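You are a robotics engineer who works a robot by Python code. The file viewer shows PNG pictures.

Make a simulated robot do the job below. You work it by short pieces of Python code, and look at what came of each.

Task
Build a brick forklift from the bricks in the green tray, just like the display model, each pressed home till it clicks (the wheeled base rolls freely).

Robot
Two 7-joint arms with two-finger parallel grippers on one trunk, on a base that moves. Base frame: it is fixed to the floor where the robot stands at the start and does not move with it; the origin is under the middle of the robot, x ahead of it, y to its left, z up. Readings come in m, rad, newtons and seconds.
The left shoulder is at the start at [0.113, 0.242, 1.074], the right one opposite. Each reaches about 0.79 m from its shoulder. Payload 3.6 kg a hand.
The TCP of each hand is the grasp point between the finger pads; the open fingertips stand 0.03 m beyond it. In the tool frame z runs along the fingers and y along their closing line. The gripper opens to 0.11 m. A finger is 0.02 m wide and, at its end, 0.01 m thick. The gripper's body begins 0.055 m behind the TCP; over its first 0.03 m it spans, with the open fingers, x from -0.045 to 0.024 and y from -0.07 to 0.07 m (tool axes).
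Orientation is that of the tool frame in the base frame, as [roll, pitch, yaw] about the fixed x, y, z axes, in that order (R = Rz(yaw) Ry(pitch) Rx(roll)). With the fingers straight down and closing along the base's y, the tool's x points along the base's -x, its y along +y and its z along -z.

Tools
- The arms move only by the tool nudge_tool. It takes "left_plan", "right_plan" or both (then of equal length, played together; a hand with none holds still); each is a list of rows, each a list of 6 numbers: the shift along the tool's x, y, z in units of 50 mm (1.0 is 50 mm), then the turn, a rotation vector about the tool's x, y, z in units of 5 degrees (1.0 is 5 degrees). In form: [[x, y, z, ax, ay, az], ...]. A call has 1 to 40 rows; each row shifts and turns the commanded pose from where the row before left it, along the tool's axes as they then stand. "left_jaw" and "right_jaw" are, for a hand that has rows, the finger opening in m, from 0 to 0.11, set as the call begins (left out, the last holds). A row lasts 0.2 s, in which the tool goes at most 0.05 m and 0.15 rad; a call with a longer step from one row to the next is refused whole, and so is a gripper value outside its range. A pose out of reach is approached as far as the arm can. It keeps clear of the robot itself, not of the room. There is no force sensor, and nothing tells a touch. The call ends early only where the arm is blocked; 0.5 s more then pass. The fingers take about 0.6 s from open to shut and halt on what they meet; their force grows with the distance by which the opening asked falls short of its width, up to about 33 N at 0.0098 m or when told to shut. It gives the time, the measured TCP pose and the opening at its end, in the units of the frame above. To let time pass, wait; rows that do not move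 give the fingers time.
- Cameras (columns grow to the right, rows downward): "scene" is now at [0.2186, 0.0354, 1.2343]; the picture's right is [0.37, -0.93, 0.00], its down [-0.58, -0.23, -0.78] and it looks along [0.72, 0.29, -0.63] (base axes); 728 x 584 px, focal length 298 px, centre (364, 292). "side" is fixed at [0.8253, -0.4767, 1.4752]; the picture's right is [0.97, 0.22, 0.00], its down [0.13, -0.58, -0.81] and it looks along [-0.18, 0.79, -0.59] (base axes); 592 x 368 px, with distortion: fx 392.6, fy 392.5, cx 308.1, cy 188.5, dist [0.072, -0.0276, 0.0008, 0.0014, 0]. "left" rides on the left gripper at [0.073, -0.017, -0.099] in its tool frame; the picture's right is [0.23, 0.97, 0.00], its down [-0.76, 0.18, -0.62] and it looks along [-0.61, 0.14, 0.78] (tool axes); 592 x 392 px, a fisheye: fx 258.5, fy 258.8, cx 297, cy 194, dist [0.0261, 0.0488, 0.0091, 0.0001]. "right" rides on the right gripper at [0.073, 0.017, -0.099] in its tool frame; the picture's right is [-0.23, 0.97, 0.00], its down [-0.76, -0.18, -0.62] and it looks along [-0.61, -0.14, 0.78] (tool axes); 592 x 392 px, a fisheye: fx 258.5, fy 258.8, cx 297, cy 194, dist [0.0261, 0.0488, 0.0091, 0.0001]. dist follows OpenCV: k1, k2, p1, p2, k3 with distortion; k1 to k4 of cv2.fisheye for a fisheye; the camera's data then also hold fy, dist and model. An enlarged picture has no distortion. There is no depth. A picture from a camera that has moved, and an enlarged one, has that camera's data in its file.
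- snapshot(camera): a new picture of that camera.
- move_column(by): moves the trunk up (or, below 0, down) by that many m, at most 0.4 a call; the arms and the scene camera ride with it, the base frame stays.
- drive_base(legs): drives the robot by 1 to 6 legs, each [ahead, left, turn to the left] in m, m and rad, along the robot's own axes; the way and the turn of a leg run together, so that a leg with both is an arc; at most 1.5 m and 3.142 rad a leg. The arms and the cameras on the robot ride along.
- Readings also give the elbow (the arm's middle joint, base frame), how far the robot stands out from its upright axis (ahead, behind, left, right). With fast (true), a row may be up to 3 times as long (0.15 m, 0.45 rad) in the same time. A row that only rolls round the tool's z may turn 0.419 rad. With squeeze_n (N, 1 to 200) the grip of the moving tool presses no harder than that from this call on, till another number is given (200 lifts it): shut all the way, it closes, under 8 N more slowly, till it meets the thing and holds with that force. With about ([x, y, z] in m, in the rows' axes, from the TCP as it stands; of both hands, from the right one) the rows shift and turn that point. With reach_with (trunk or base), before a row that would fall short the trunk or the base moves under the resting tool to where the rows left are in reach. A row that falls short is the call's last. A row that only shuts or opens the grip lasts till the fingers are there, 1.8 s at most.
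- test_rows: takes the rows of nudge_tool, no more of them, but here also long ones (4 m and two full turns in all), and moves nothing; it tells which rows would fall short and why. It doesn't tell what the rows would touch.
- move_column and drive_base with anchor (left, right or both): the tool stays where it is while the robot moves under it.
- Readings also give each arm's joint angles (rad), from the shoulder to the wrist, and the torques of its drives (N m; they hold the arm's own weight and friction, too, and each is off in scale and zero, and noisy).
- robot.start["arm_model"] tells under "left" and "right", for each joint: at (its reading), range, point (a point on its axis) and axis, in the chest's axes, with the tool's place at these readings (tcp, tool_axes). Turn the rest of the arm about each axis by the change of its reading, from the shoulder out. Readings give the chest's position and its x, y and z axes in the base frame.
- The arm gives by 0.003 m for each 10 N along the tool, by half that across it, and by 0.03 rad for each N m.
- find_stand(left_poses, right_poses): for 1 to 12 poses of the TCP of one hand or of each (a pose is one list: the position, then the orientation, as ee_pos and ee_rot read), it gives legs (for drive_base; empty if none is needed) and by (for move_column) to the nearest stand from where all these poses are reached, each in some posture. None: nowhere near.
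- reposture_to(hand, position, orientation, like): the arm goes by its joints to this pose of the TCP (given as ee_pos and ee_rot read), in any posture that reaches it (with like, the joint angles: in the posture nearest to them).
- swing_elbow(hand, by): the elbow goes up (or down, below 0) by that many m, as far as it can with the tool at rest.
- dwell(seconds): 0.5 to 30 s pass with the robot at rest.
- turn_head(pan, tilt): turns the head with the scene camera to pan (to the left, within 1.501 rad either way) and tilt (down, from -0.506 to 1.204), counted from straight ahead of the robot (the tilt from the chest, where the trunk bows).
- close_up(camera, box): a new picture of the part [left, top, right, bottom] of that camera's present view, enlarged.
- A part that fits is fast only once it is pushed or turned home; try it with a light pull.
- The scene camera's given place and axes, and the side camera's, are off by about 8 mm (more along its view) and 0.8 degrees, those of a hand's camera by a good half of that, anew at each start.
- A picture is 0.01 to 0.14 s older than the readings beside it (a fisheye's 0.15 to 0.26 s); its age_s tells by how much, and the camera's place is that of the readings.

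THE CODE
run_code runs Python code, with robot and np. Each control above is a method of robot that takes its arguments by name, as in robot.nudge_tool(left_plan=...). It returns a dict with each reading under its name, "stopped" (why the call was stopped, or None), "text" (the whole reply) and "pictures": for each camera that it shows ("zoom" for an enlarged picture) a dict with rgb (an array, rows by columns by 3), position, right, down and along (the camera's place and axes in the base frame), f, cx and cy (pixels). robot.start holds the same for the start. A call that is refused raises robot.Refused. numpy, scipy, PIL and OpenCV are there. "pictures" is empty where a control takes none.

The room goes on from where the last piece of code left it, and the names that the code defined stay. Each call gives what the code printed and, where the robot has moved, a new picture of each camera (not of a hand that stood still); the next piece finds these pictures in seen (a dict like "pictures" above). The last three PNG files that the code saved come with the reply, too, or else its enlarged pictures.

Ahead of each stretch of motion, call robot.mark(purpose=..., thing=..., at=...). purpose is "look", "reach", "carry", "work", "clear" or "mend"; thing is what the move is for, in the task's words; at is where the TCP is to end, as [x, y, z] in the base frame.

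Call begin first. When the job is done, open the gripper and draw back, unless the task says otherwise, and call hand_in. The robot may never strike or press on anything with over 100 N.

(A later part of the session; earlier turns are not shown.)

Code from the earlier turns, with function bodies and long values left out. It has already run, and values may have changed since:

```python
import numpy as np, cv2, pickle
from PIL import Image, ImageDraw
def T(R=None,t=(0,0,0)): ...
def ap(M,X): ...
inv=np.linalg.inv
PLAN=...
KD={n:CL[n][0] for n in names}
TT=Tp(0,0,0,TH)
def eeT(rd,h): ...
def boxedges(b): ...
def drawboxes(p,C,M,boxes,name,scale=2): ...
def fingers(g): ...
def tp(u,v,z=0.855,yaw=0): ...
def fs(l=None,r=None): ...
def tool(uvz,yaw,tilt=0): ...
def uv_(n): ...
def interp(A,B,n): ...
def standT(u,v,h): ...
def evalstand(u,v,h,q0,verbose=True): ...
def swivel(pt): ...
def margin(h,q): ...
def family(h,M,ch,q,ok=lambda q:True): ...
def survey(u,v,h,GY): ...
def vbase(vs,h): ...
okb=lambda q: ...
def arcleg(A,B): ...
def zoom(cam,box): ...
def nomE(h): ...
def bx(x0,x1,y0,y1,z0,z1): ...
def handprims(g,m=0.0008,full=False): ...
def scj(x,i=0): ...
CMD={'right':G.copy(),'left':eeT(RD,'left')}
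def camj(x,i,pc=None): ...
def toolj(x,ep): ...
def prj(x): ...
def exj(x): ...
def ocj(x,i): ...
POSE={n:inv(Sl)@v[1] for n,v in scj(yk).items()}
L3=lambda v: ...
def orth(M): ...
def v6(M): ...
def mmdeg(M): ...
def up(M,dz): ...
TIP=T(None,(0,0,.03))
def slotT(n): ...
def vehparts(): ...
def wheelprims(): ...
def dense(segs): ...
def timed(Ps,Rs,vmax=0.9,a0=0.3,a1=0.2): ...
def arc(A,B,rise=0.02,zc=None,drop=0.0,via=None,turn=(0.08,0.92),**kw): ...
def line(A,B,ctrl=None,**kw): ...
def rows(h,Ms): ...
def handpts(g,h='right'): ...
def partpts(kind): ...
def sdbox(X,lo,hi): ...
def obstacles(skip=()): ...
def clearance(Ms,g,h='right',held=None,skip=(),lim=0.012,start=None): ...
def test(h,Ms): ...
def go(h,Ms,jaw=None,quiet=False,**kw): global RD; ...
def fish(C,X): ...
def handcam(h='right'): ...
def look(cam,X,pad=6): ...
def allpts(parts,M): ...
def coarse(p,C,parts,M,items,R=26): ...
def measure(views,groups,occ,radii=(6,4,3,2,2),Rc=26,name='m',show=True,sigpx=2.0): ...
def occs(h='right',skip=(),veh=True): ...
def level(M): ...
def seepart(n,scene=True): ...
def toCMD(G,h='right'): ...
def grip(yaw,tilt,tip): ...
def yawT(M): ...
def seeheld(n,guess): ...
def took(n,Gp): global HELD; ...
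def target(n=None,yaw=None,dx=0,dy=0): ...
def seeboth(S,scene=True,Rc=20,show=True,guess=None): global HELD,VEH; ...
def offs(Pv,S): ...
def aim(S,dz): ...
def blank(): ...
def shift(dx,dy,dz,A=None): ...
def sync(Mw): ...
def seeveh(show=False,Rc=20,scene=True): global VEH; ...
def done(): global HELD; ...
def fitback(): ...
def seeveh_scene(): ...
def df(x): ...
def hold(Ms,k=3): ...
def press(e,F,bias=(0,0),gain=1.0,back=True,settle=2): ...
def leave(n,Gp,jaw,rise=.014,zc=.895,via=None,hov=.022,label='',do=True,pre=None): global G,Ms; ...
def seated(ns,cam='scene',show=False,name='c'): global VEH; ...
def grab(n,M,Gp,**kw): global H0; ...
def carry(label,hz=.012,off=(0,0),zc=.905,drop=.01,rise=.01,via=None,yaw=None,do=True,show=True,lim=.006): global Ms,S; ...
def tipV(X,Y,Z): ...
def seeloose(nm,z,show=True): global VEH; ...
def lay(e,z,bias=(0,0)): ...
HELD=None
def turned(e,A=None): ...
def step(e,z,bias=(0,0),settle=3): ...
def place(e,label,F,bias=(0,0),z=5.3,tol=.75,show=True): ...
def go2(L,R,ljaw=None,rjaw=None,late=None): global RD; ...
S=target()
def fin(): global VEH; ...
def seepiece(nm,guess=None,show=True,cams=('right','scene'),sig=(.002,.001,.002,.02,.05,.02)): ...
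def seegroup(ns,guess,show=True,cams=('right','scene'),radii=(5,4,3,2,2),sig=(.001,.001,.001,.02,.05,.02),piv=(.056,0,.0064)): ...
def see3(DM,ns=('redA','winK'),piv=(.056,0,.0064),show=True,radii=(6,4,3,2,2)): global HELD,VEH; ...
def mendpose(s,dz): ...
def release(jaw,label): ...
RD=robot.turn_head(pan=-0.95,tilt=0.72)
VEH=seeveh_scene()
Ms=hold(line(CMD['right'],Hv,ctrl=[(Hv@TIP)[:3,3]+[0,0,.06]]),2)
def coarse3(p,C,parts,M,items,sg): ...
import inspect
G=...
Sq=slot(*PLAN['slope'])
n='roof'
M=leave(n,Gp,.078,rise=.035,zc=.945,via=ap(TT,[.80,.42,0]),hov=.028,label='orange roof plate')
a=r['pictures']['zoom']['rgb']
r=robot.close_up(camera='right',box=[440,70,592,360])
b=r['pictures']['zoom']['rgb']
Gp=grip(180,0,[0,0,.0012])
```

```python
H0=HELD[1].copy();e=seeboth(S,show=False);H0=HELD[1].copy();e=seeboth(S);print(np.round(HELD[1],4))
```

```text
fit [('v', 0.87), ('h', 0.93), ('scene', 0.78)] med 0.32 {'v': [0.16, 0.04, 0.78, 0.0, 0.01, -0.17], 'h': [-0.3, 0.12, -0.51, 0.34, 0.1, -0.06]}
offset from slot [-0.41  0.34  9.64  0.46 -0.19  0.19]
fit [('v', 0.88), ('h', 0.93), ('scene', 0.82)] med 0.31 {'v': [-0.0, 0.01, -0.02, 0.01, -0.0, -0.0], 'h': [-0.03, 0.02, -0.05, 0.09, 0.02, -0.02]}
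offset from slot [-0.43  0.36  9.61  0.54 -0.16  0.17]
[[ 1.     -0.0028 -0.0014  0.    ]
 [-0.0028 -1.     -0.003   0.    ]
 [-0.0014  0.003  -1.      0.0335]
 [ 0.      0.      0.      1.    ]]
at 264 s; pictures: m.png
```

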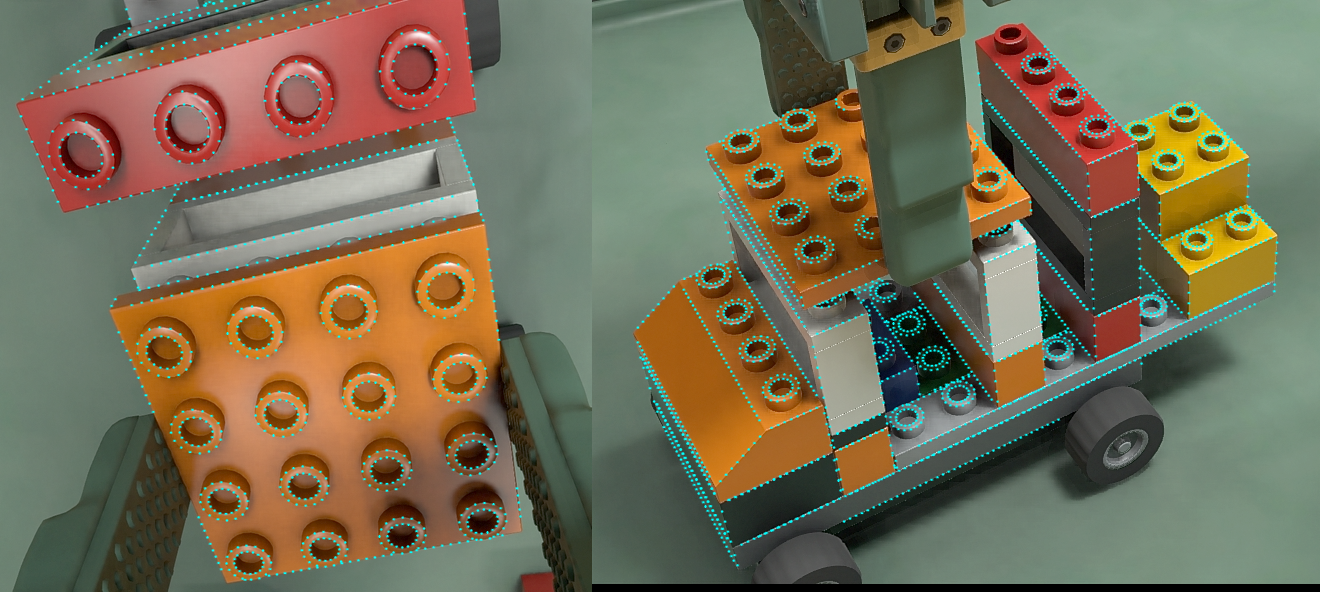

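```python
e=place(e,'orange roof plate',26,z=5.8)
```

```text
6 rows t=265.1 stop=None err=[ 1.58 -0.24  2.06 -0.13  0.31 -0.02] gap=0.0625 q=[ 2.06  1.16 -1.56  2.17  2.48 -2.1   0.54] elbow=[0.73 0.05 1.11] tau=[10.5, -1.64, 6.39, -0.75, 0.05, -0.12, 0.05]
fit [('v', 0.84), ('h', 0.93), ('scene', 0.77)] med 0.3 {'v': [0.8, 0.45, -1.92, -0.05, -0.04, -0.04], 'h': [0.04, 0.03, -0.02, 0.05, -0.05, -0.02]}
offset from slot [-0.1  -0.52  5.85  0.04  0.03  0.1 ]
12 rows t=267.6 stop=None err=[ 2.06 -0.33  2.41 -0.08  0.46  0.1 ] gap=0.0625 q=[ 2.04  1.17 -1.56  2.17  2.45 -2.08  0.52] elbow=[0.73 0.06 1.1 ] tau=[9.74, -1.83, 6.92, -1.05, -0.06, -0.08, 0.09]
fit [('v', 0.83), ('h', 0.88), ('scene', 0.69)] med 0.33 {'v': [0.31, -0.0, 2.2, -0.22, -0.05, 0.04], 'h': [-0.27, 0.1, 1.44, -0.12, -0.08, -0.12]}
offset from slot [-0.4   0.07 -1.39 -0.02  0.17  0.07]
at 268 s; pictures: scene, right, side, m.png
```

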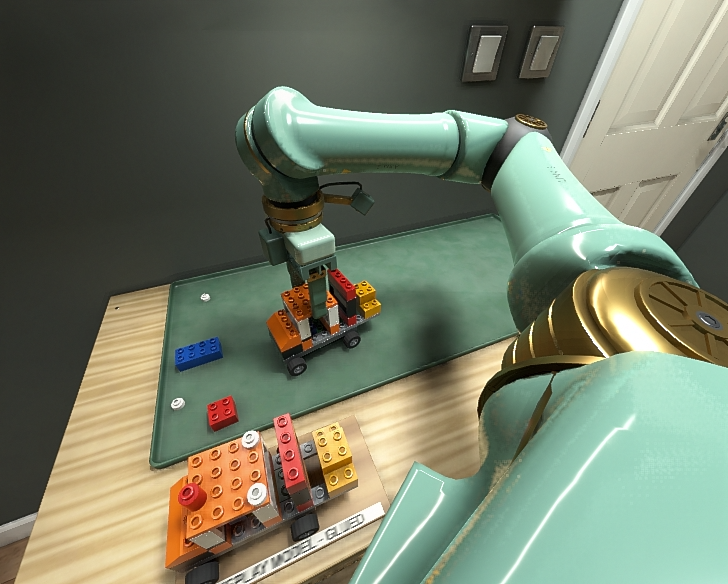

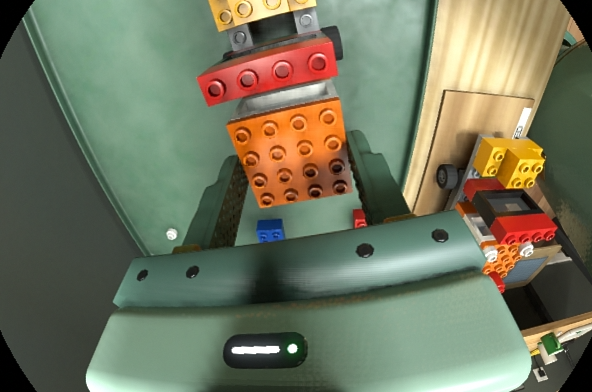

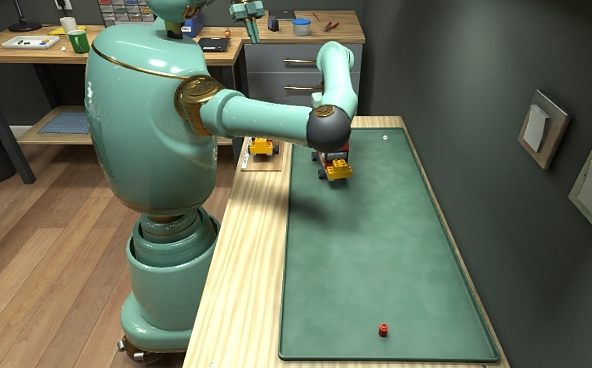

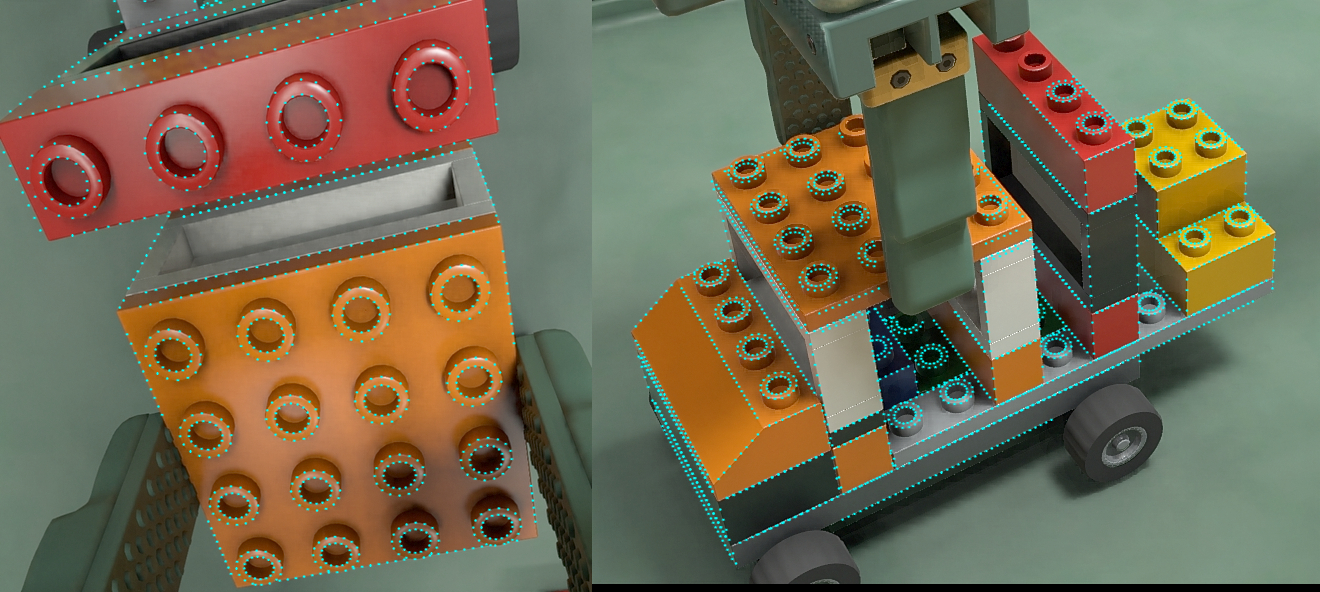

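```python
for i in range(3):
    H0=HELD[1].copy();e=seeboth(S,show=(i==2))
```

```text
fit [('v', 0.84), ('h', 0.92), ('scene', 0.75)] med 0.29 {'v': [-0.16, -0.19, -0.92, -0.11, -0.07, 0.05], 'h': [0.2, -0.08, 0.35, -0.11, -0.16, 0.03]}
offset from slot [ 0.04  0.06 -0.12 -0.02  0.08  0.04]
fit [('v', 0.85), ('h', 0.93), ('scene', 0.76)] med 0.28 {'v': [-0.01, -0.02, 0.02, -0.03, 0.01, -0.0], 'h': [0.02, -0.01, 0.03, -0.03, -0.03, 0.01]}
offset from slot [ 0.06  0.04 -0.1  -0.02  0.04  0.06]
fit [('v', 0.85), ('h', 0.93), ('scene', 0.76)] med 0.28 {'v': [0.0, 0.0, 0.01, 0.0, -0.0, -0.0], 'h': [0.01, 0.0, 0.01, -0.01, -0.01, -0.0]}
offset from slot [ 0.06  0.04 -0.1  -0.03  0.03  0.06]
at 268 s; pictures: m.png
```

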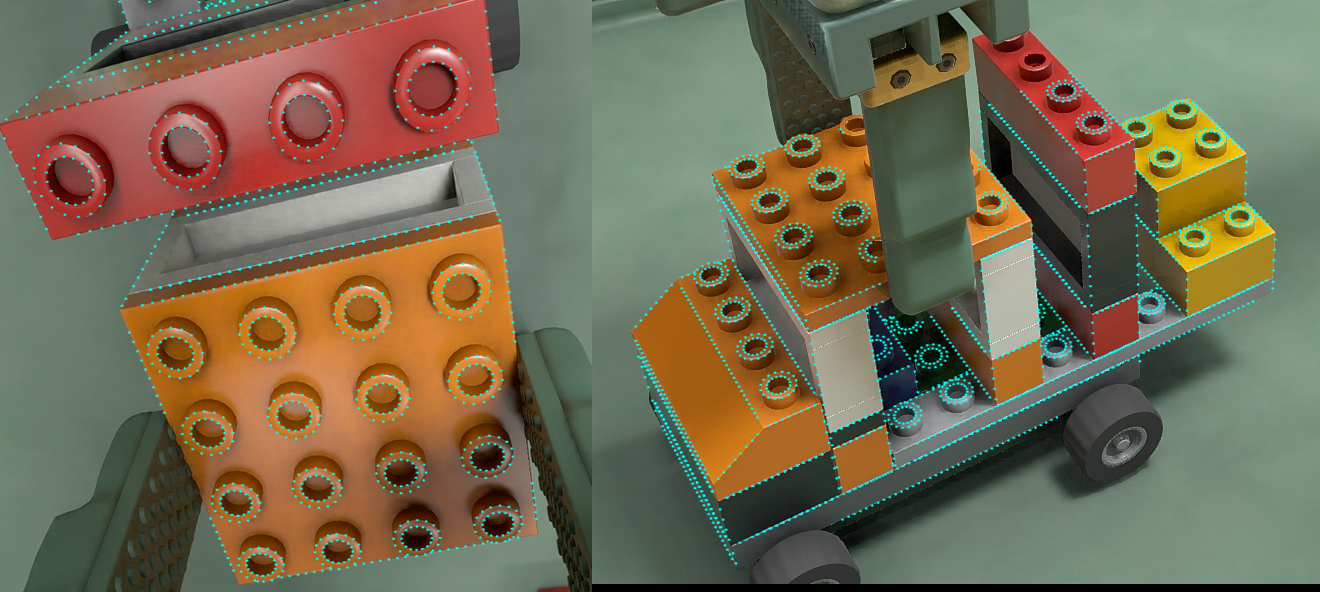

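```python
release(.074,'orange roof plate');fin()
for k in ['rpA','rpB','rb']: POSE[k][:3,:3]=level(VEH)[:3,:3]
print({k:np.round(ap(inv(TT),M[:3,3]),3) for k,M in POSE.items()})
n='rpA';Gp=grip(180,0,[0,0,.0064])
M=leave(n,Gp,.074,rise=.02,zc=.945,via=None,hov=.026,label='white round plate',do=False)
print(np.round([list(ap(inv(TT),(m@TIP)[:3,3]))+[yawT(m)] for m in Ms],3))
print({k:(round(float(v[0]),1),v[1]) for k,v in clearance(Ms,.074,lim=.025).items()})
print({k:(round(float(v[0]),1),v[1]) for k,v in clearance([Ms[-1],G],.013,lim=.025).items()})
G2=POSE['rpB']@Gp;print(test('right',line(CMD['right'],T(None,(0,0,.026))@G2)+[G2]))
```

```text
gap 0.0737
{'blue24': array([0.798, 0.52 , 0.824]), 'rpB': array([0.947, 0.512, 0.824]), 'rpA': array([0.721, 0.549, 0.824]), 'red22': array([0.678, 0.489, 0.824]), 'rb': array([ 0.832, -0.211,  0.824])}
yaw 100.5 13 {'v_roof': (np.float64(5.6), 0)} {'floor': (np.float64(6.4), 1)} every row is in reach
[[  0.759   0.339   0.927 100.467]
 [  0.757   0.346   0.943 100.467]
 [  0.752   0.378   0.945 100.469]
 [  0.744   0.418   0.945 100.477]
 [  0.737   0.458   0.945 100.486]
 [  0.73    0.499   0.942 100.495]
 [  0.724   0.532   0.925 100.501]
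 [  0.721   0.545   0.898 100.503]
 [  0.721   0.549   0.876 100.503]
 [  0.721   0.549   0.862 100.503]
 [  0.721   0.549   0.856 100.503]
 [  0.721   0.549   0.856 100.503]
 [  0.721   0.549   0.856 100.503]]
{'blue24': (17.6, 10), 'blue24.s': (17.2, 10), 'v_winA': (11.4, 0), 'v_winA.s': (13.0, 0), 'v_winB': (11.5, 0), 'v_winB.s': (13.1, 0), 'v_roof': (5.6, 0), 'v_roof.s': (8.1, 0)}
{'rpA': (-0.0, 1), 'rpA.s': (1.8, 1), 'floor': (6.4, 1)}
every row is in reach
at 268 s; pictures: scene, right, side
```

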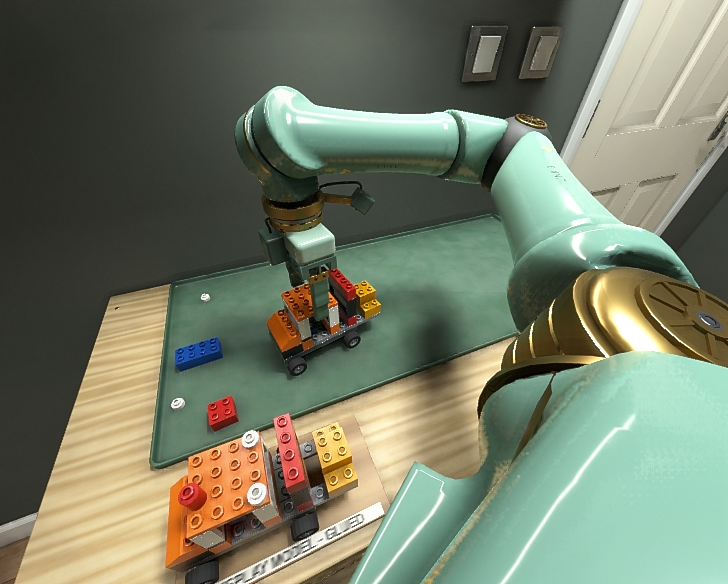

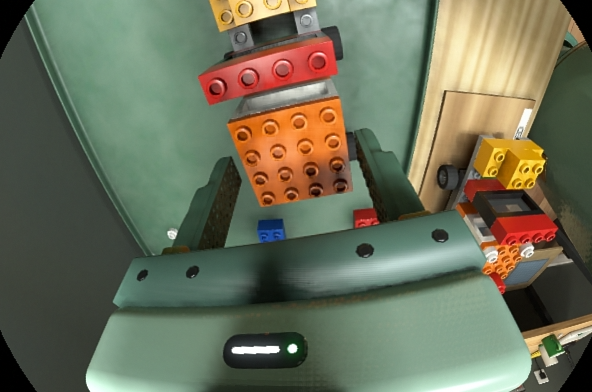

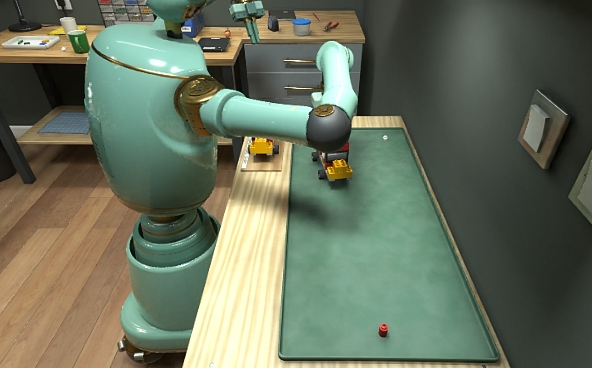

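```python
M=leave(n,Gp,.074,rise=.02,zc=.945,via=None,hov=.026,label='white round plate')
try:
    _=seated(['roof'])
    Image.fromarray(_['rgb']).save('b.png')
except Exception as ex: print(ex)
```

```text
yaw 100.5 13 {'v_roof': (np.float64(5.6), 0)} {'floor': (np.float64(6.4), 1)} every row is in reach
13 rows t=270.9 stop=None err=[ 1.46  1.29  2.68  0.06 -0.14  0.  ] gap=0.0737 q=[ 1.86  0.48 -1.58  1.76  2.2  -1.9   0.7 ] elbow=[0.77 0.26 1.08] tau=[14.92, 0.4, 7.51, 0.38, 0.03, -0.07, 0.08]
fit [('p', 0.92)] med 0.36 {'p': [-1.26, 1.91, -0.23, -0.01, -0.02, 0.0]}
moved by [-0.65 -0.11 -2.91  0.    0.   -0.  ]
fit [('w', 0.8), ('v', 0.76)] med 0.34 {'w': [0.35, -0.16, -0.08, 0.01, -0.0, -0.0], 'v': [1.8, 0.87, 1.19, 0.05, 0.07, 0.31]}
roof offset from slot [ 0.02 -0.02 -0.06  0.04 -0.21  0.02]
veh [  0.7597   0.3382   0.8561 -79.1826]
at 271 s; pictures: scene, right, side, m.png, b.png
```

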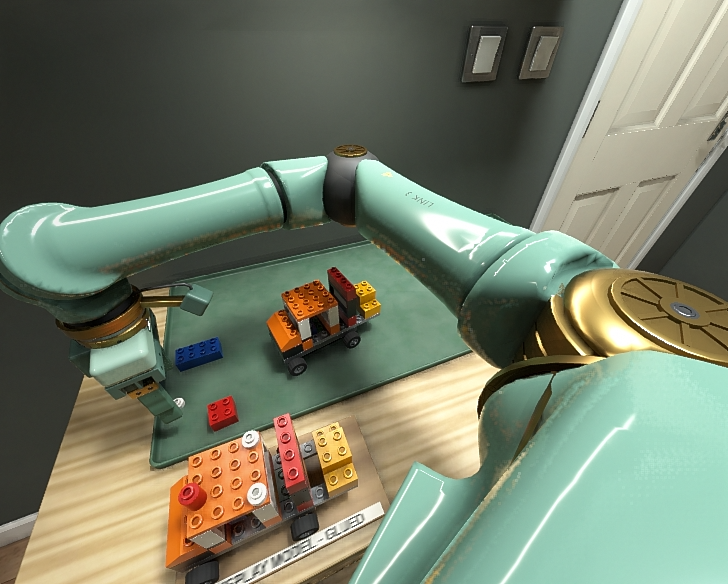

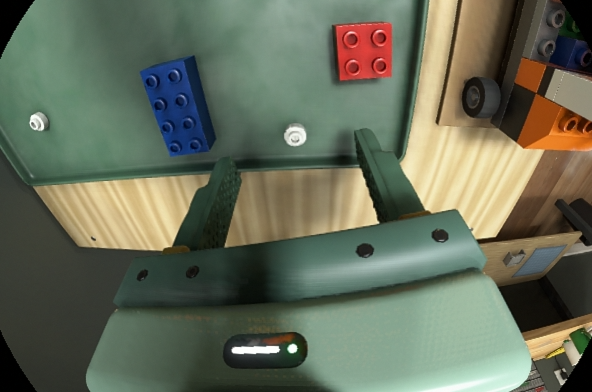

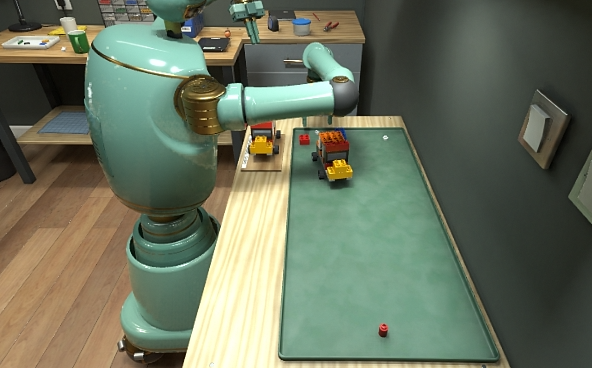

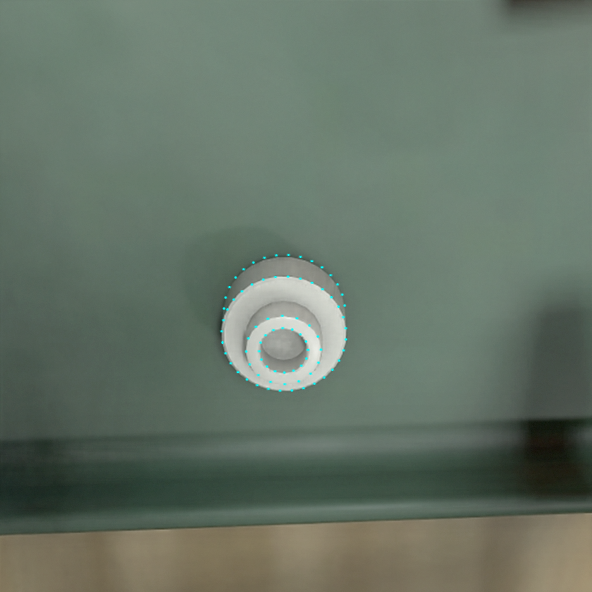

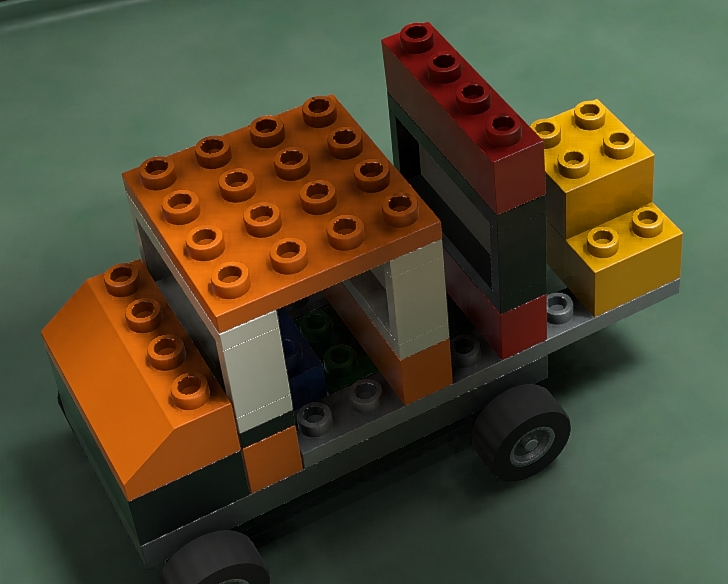

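```python
def seeround(n,refs):
    """a small part, its height taken from larger ones on the same floor"""
    c=T(None,POSE[refs[0]][:3,3]);ps=[look('right',allpts({k:(KD[k],np.eye(4))},POSE[k]),8) for k in refs]
    g={k:({k:(KD[k],np.eye(4))},POSE[k],[.003,.003,.003,.002,.002,.02]) for k in refs}
    o=measure(ps,g,occs(skip=refs),show=False);zs=[o[k][2,3] for k in refs];print('floor',np.round(zs,4))
    return zs
zs=seeround('rpA',['red22','blue24']);print(M[2,3],np.round(ap(inv(TT),M[:3,3]),4))
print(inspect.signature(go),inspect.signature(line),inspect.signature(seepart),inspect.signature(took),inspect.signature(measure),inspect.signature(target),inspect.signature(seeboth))
```

```text
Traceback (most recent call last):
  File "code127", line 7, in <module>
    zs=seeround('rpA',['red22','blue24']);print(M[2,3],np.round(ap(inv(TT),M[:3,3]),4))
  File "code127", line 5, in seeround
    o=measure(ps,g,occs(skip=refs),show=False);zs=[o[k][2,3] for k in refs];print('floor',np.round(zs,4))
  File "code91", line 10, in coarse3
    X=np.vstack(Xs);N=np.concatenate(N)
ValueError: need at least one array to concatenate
at 271 s; pictures: 715_zoom.png, 716_zoom.png
```

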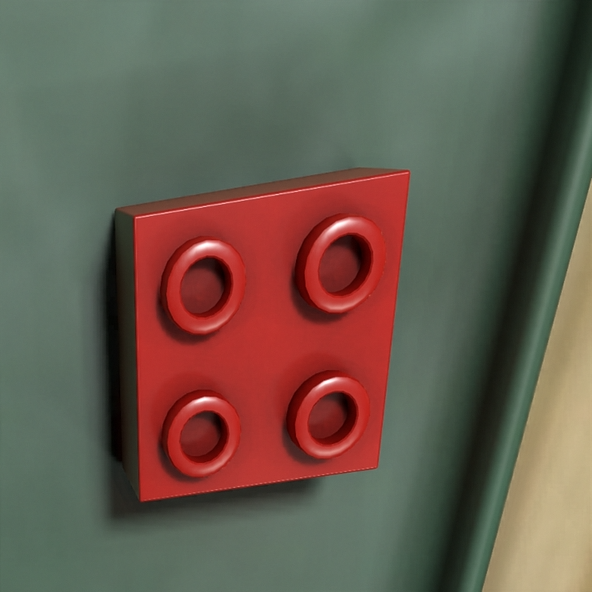

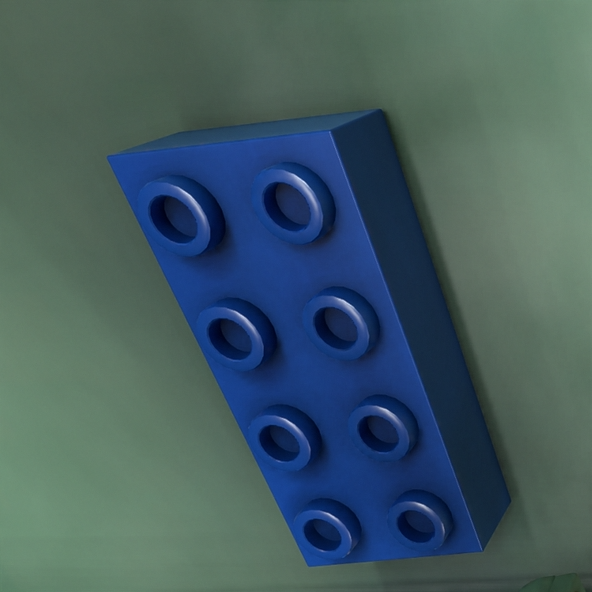

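```python
for k in ['red22','blue24']:
    p=look('right',allpts({k:(KD[k],np.eye(4))},POSE[k]),8)
    o=measure([p],{k:({k:(KD[k],np.eye(4))},POSE[k],[.003,.003,.003,.002,.002,.02])},occs(skip=[k]),show=False)
    print(k,np.round(ap(inv(TT),o[k][:3,3]),4))
print(np.round(ap(inv(TT),M[:3,3]),4))
```

```text
fit [('red22', 0.94)] med 0.34 {'red22': [-1.77, 1.79, -0.49, 0.0, -0.03, -0.01]}
red22 [0.68   0.4913 0.8233]
fit [('blue24', 0.88)] med 0.22 {'blue24': [-1.66, 1.71, -0.31, 0.05, -0.0, -0.06]}
blue24 [0.7994 0.5216 0.8235]
[0.7223 0.551  0.8236]
at 271 s; pictures: 717_zoom.png, 718_zoom.png
```

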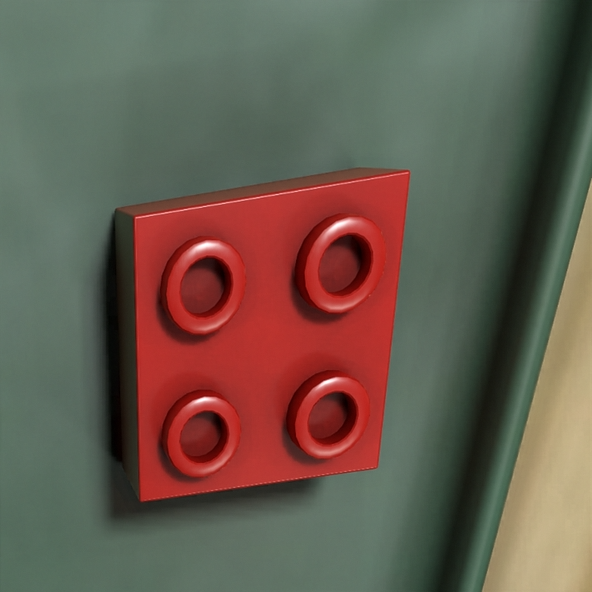

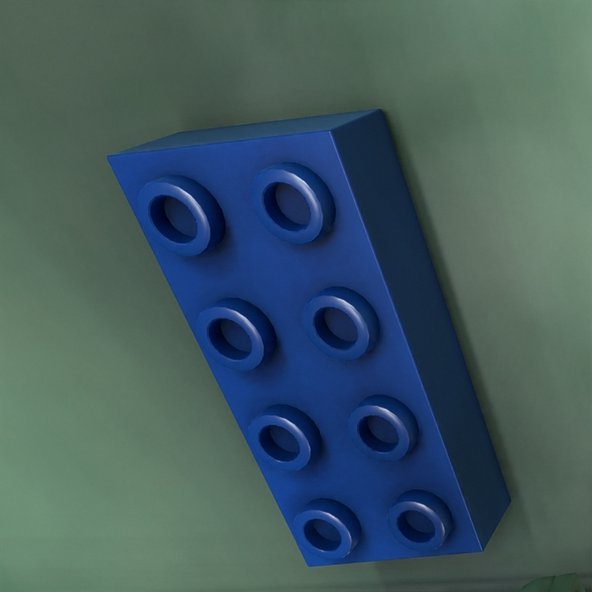

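```python
def down(n,M,Gp,jaw):
    global G
    POSE[n]=level(M);G=toCMD(POSE[n]@Gp);A=CMD['right'];d=G[:3,3]-A[:3,3]
    rows=[T(G[:3,:3],A[:3,3]+d*np.array([a,a,b])) for a,b in [(.4,.15),(.8,.4),(1,.65),(1,.85),(1,.96),(1,1)]]
    go('right',hold(rows,1),jaw=jaw)
Gp=grip(180,0,[0,0,.0066])
down(n,M,Gp,.0135)
Mq=seepart(n)
from scipy.spatial.transform import Rotation as R_
def tcp(): return T(R_.from_euler('xyz',RD['right_ee_rot']).as_matrix(),RD['right_ee_pos'])
print(np.round((inv(tcp())@Mq)[:3,3]*1000,2))
```

```text
Traceback (most recent call last):
  File "code129", line 6, in <module>
    Gp=grip(180,0,[0,0,.0066])
TypeError: down() missing 3 required positional arguments: 'M', 'Gp', and 'jaw'
at 271 s; pictures: none, as the robot has not moved
```

```python
import dis,types,gc
descend=down
users=[k for k,f in list(globals().items()) if isinstance(f,types.FunctionType) and 'down' in f.__code__.co_names]
print(users)
dis.dis(grip)
for k in users:
    if k!='grip': print(k);dis.dis(globals()[k])
print([k for k in ['tcp','R_','descend'] if k in globals()])
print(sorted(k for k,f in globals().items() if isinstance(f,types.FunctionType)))
```

```text
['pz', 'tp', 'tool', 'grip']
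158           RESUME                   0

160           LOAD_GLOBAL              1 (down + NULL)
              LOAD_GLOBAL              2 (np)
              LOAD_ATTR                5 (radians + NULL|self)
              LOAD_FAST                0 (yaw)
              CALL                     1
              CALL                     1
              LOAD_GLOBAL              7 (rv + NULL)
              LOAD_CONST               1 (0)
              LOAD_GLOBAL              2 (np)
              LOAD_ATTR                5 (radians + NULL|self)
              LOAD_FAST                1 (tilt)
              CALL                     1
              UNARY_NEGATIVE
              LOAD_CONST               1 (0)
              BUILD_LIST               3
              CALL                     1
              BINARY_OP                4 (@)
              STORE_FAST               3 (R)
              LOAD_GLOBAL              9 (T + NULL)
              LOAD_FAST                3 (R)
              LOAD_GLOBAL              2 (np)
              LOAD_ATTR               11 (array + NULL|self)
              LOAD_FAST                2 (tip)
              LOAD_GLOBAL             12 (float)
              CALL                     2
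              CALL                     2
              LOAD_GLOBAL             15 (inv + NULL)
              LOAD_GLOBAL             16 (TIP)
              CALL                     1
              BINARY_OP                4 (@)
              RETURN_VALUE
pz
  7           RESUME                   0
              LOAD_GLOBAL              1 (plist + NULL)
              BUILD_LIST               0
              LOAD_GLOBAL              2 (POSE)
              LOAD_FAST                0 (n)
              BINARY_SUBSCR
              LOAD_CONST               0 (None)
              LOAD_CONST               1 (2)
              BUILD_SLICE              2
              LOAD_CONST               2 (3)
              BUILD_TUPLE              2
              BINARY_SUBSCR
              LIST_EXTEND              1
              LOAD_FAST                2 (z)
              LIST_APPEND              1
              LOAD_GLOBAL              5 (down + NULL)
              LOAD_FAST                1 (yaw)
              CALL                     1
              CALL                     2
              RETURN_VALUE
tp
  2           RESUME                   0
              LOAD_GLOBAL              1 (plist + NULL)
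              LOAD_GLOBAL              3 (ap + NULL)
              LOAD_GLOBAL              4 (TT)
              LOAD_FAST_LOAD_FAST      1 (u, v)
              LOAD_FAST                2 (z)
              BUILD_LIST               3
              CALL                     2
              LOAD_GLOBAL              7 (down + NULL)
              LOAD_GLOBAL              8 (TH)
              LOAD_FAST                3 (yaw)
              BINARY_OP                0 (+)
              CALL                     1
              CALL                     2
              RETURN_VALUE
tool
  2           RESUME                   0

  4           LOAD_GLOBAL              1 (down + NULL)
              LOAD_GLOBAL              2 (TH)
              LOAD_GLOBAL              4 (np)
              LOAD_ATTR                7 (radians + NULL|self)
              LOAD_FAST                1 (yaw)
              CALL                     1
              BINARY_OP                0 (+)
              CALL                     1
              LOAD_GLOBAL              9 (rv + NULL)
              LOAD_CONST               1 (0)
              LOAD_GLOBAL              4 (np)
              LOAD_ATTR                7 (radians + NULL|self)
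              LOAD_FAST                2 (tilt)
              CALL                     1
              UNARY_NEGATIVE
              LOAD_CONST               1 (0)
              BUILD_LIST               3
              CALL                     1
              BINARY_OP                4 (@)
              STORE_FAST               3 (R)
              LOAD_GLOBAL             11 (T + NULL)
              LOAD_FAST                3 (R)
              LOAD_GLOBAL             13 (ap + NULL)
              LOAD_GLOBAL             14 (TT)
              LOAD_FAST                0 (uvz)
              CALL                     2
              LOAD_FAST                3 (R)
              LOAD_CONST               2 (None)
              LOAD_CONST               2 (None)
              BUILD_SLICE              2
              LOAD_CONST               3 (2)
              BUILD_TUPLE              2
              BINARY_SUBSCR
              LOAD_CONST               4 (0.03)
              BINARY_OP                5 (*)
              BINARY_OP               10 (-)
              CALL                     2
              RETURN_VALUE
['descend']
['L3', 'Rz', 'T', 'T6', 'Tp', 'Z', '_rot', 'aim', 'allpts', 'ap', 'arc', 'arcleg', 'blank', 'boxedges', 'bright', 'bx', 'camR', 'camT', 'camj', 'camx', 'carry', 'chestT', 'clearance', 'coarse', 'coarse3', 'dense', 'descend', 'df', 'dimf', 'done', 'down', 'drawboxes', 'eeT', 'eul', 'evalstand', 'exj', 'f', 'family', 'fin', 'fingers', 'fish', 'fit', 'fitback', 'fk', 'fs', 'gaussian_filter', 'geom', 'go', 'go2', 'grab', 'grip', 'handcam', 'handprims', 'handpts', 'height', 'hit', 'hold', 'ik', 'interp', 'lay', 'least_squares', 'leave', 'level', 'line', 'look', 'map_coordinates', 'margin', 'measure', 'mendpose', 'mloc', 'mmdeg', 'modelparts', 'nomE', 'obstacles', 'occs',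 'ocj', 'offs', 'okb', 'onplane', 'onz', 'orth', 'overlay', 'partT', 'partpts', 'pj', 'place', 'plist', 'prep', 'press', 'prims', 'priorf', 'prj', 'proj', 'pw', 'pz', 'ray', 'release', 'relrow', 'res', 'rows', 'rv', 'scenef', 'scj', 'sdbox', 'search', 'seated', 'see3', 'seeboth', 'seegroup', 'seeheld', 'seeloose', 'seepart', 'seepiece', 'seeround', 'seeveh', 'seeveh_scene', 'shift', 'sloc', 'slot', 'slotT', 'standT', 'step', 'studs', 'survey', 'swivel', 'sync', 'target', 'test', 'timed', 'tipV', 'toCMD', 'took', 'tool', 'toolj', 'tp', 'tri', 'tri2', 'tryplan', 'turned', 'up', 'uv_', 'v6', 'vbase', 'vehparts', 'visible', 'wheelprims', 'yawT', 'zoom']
at 271 s; pictures: none, as the robot has not moved
```

```python
def down(yaw):
    c,s=np.cos(yaw),np.sin(yaw);return np.array([[c,-s,0],[s,c,0],[0,0,1]])@np.diag([-1.,1,-1])
err=np.abs(grip(180,0,[0,0,.0064])-Gp).max();print(err,np.round((Sq@grip(270,-14,[0,.003,.0055]))[:3,2],2),yawT(tool((.7,.3,.9),100,0)))
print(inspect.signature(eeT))
assert err<1e-9
Gp=grip(180,0,[0,0,.0066])
descend(n,M,Gp,.0135)
r=robot.close_up(camera='right',box=[250,110,350,190]);Image.fromarray(r['pictures']['zoom']['rgb']).save('a.png')
r=robot.close_up(camera='scene',box=[125,360,235,440]);Image.fromarray(r['pictures']['zoom']['rgb']).save('b.png')
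```

```text
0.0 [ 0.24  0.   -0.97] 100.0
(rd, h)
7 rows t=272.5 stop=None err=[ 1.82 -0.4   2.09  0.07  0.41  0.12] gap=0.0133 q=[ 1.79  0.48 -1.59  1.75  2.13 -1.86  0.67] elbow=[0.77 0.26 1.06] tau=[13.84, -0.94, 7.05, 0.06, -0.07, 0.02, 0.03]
at 273 s; pictures: scene, right, side, a.png, b.png
```

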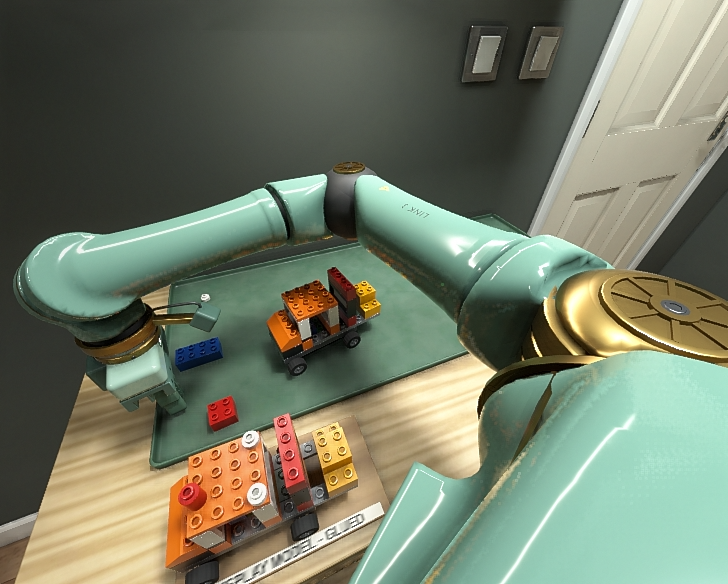

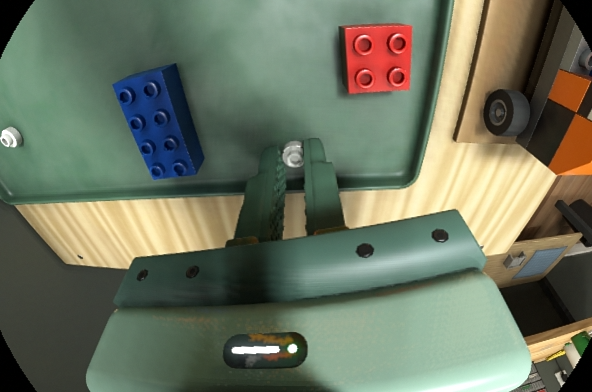

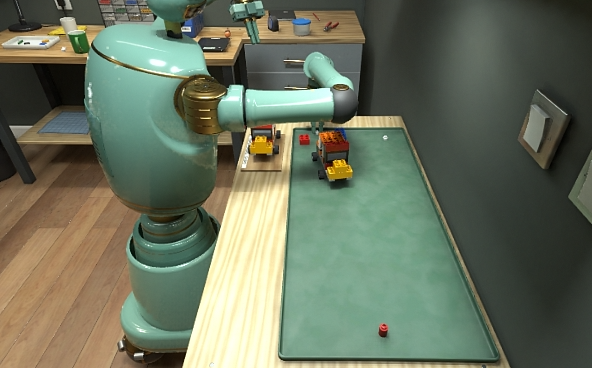

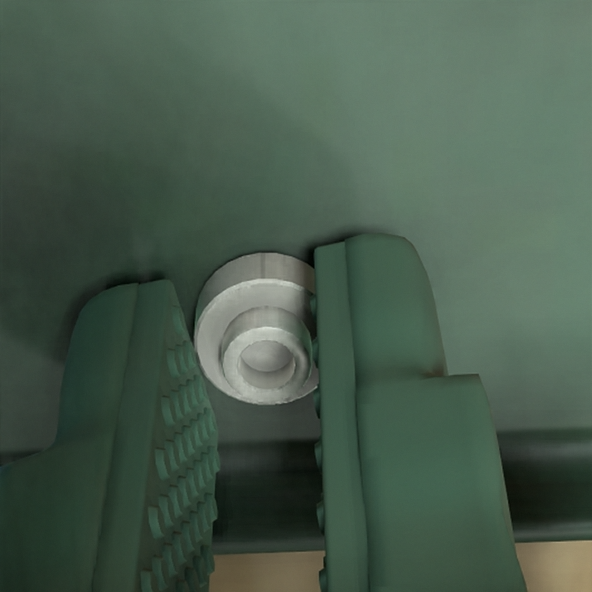

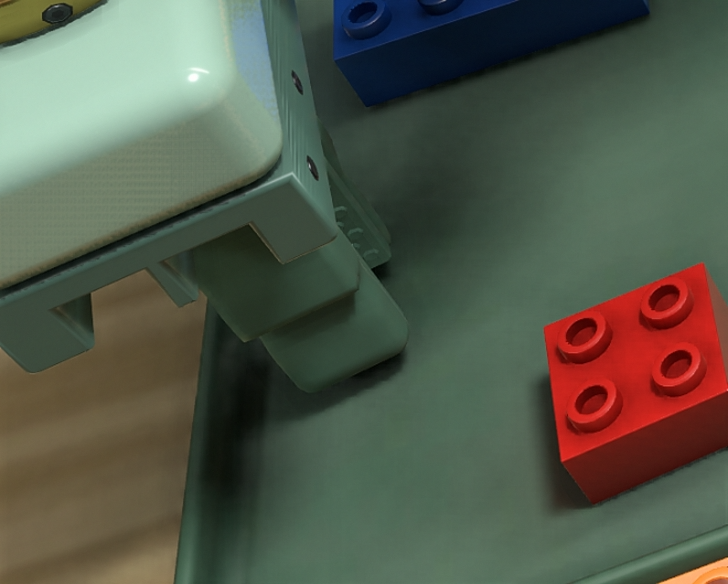

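```python
Tc=eeT(RD,'right')
for k in ['red22','blue24']:
    p=look('right',allpts({k:(KD[k],np.eye(4))},POSE[k]),8)
    o=measure([p],{k:({k:(KD[k],np.eye(4))},POSE[k],[.003,.003,.003,.002,.002,.02])},occs(skip=[k]),show=False)
    print(k,'tip over floor',round(((Tc@TIP)[2,3]-o[k][2,3])*1000,2))
p=look('right',allpts({n:(KD[n],np.eye(4))},POSE[n]),14)
o=measure([p],{n:({n:(KD[n],np.eye(4))},POSE[n],[.003,.003,.003,.002,.002,.002])},occs(skip=[n]),show=True)
print(np.round((inv(Tc@TIP)@o[n])[:3,3]*1000,2))
```

```text
fit [('red22', 0.94)] med 0.35 {'red22': [-0.23, 1.09, -1.0, -0.01, -0.04, 0.02]}
red22 tip over floor 6.77
fit [('blue24', 0.86)] med 0.25 {'blue24': [-0.15, 1.03, -1.12, 0.02, -0.0, -0.03]}
blue24 tip over floor 6.9
fit [('rpA', 0.77)] med 0.38 {'rpA': [1.54, -0.94, -0.42, -0.0, -0.0, 0.0]}
[-0.01  0.22  6.43]
at 273 s; pictures: m.png
```

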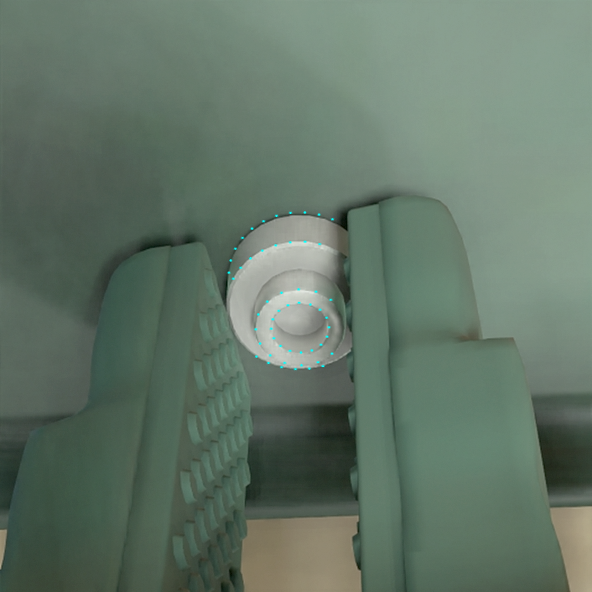

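```python
go('right',[CMD['right']]*2,jaw=0,squeeze_n=18);took(n,Gp);H0=HELD[1].copy();print(np.round(H0,4))
e=carry('white round plate',hz=.009,zc=.952,drop=.008,rise=.015,via=None,do=False)
print(np.round([list(ap(inv(VEH),(m@HELD[1])[:3,3])*1000)+[yawT(m)] for m in Ms],1))
print({k:(round(float(v[0]),1),v[1]) for k,v in clearance(Ms,RD['right_finger_gap'],held=HELD,lim=.02).items()})
```

```text
2 rows t=273.4 stop=None err=[ 1.42 -0.2   1.99 -0.03  0.36  0.12] gap=0.0084 q=[ 1.79  0.48 -1.59  1.75  2.13 -1.86  0.67] elbow=[0.77 0.26 1.06] tau=[14.28, 0.21, 6.89, 0.64, 0.21, 0.03, 0.07]
fit [('h', 0.77)] med 0.81 {'h': [-0.1, -0.12, -0.08, -0.03, 0.08, 0.0]}
in hand off [-0.1  -0.12 -0.08 -0.03  0.08  0.  ]
[[ 1.     -0.      0.0014 -0.0001]
 [ 0.     -1.     -0.0005  0.0001]
 [ 0.0014  0.0005 -1.      0.0367]
 [ 0.      0.      0.      1.    ]]
yaw 100.8 15 {'v_roof.s': (np.float64(4.8), 11)} every row is in reach
NOT MOVED
[[-215.5    1.1  -27.3  100.5]
 [-215.2    1.1   -6.1  100.5]
 [-211.8    0.7   28.3  100.5]
 [-197.1   -0.8   67.8  100.5]
 [-163.3   -4.4   91.8  100.6]
 [-121.5   -8.7   97.2  100.6]
 [ -79.3  -13.2   97.4  100.7]
 [ -39.2  -17.4   97.1  100.8]
 [  -7.5  -20.7   96.1  100.8]
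 [  15.2  -23.1   93.2  100.8]
 [  24.   -24.    84.6  100.8]
 [  24.   -24.    79.4  100.8]
 [  24.   -24.    79.4  100.8]
 [  24.   -24.    79.4  100.8]
 [  24.   -24.    79.4  100.8]]
{'v_winA': (15.4, 11), 'v_winA.s': (11.2, 11), 'v_redB': (14.5, 11), 'v_redB.s': (17.2, 11), 'v_roof': (9.0, 11), 'v_roof.s': (4.8, 11), 'floor': (4.9, 0)}
at 273 s; pictures: scene, right, side, 727_zoom.png
```

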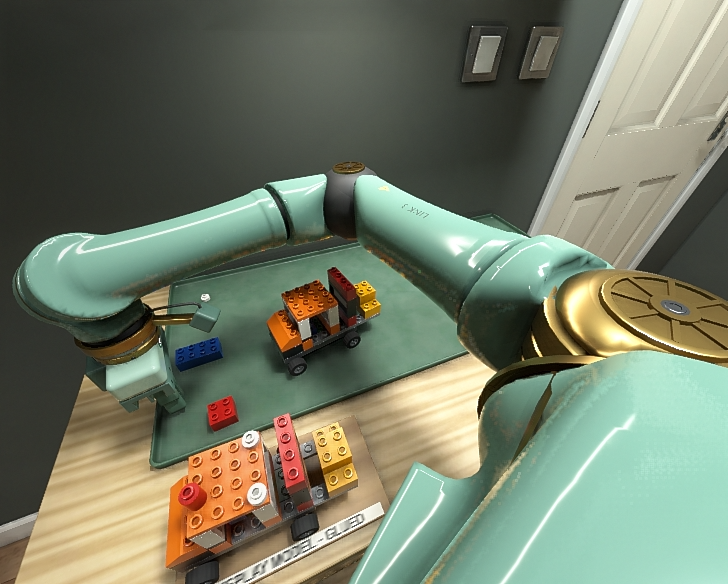

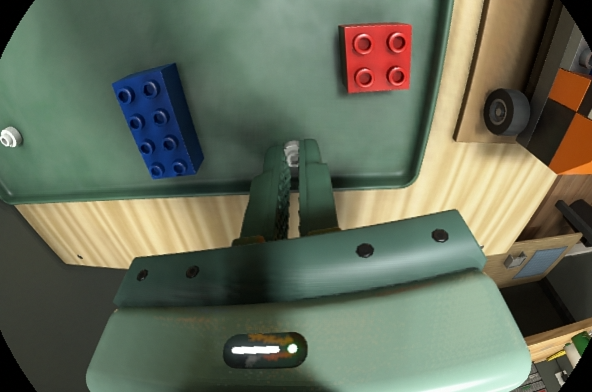

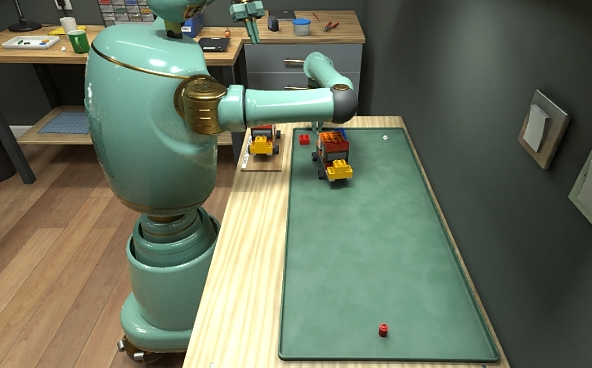

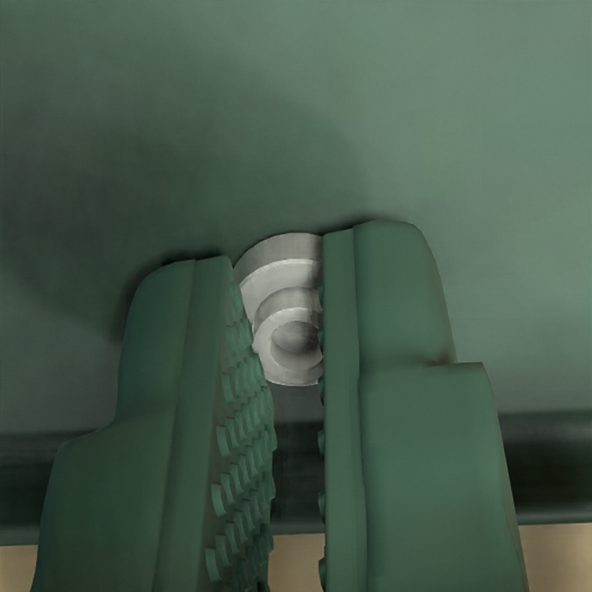

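```python
e=carry('white round plate',hz=.009,zc=.952,drop=.008,rise=.015,via=None)
r=robot.close_up(camera='right',box=[255,115,335,185]);Image.fromarray(r['pictures']['zoom']['rgb']).save('a.png')
```

```text
yaw 100.8 15 {'v_roof.s': (np.float64(4.8), 11)} every row is in reach
15 rows t=276.5 stop=None err=[ 1.9   1.16  2.43 -0.19  0.05 -0.29] gap=0.0084 q=[ 2.15  1.26 -1.59  2.24  2.58 -2.15  0.56] elbow=[0.71 0.03 1.11] tau=[8.92, -3.24, 6.33, -1.37, 0.03, -0.1, 0.1]
fit [('v', 0.89), ('h', 0.82), ('scene', 0.81)] med 0.35 {'v': [-0.55, 0.51, -0.93, 0.01, -0.19, -0.22], 'h': [0.04, 0.13, -0.02, -0.01, 0.01, -0.0]}
offset from slot [ 0.76  1.86 12.25 -0.14  0.05 -0.07]
at 277 s; pictures: scene, right, side, m.png, a.png
```

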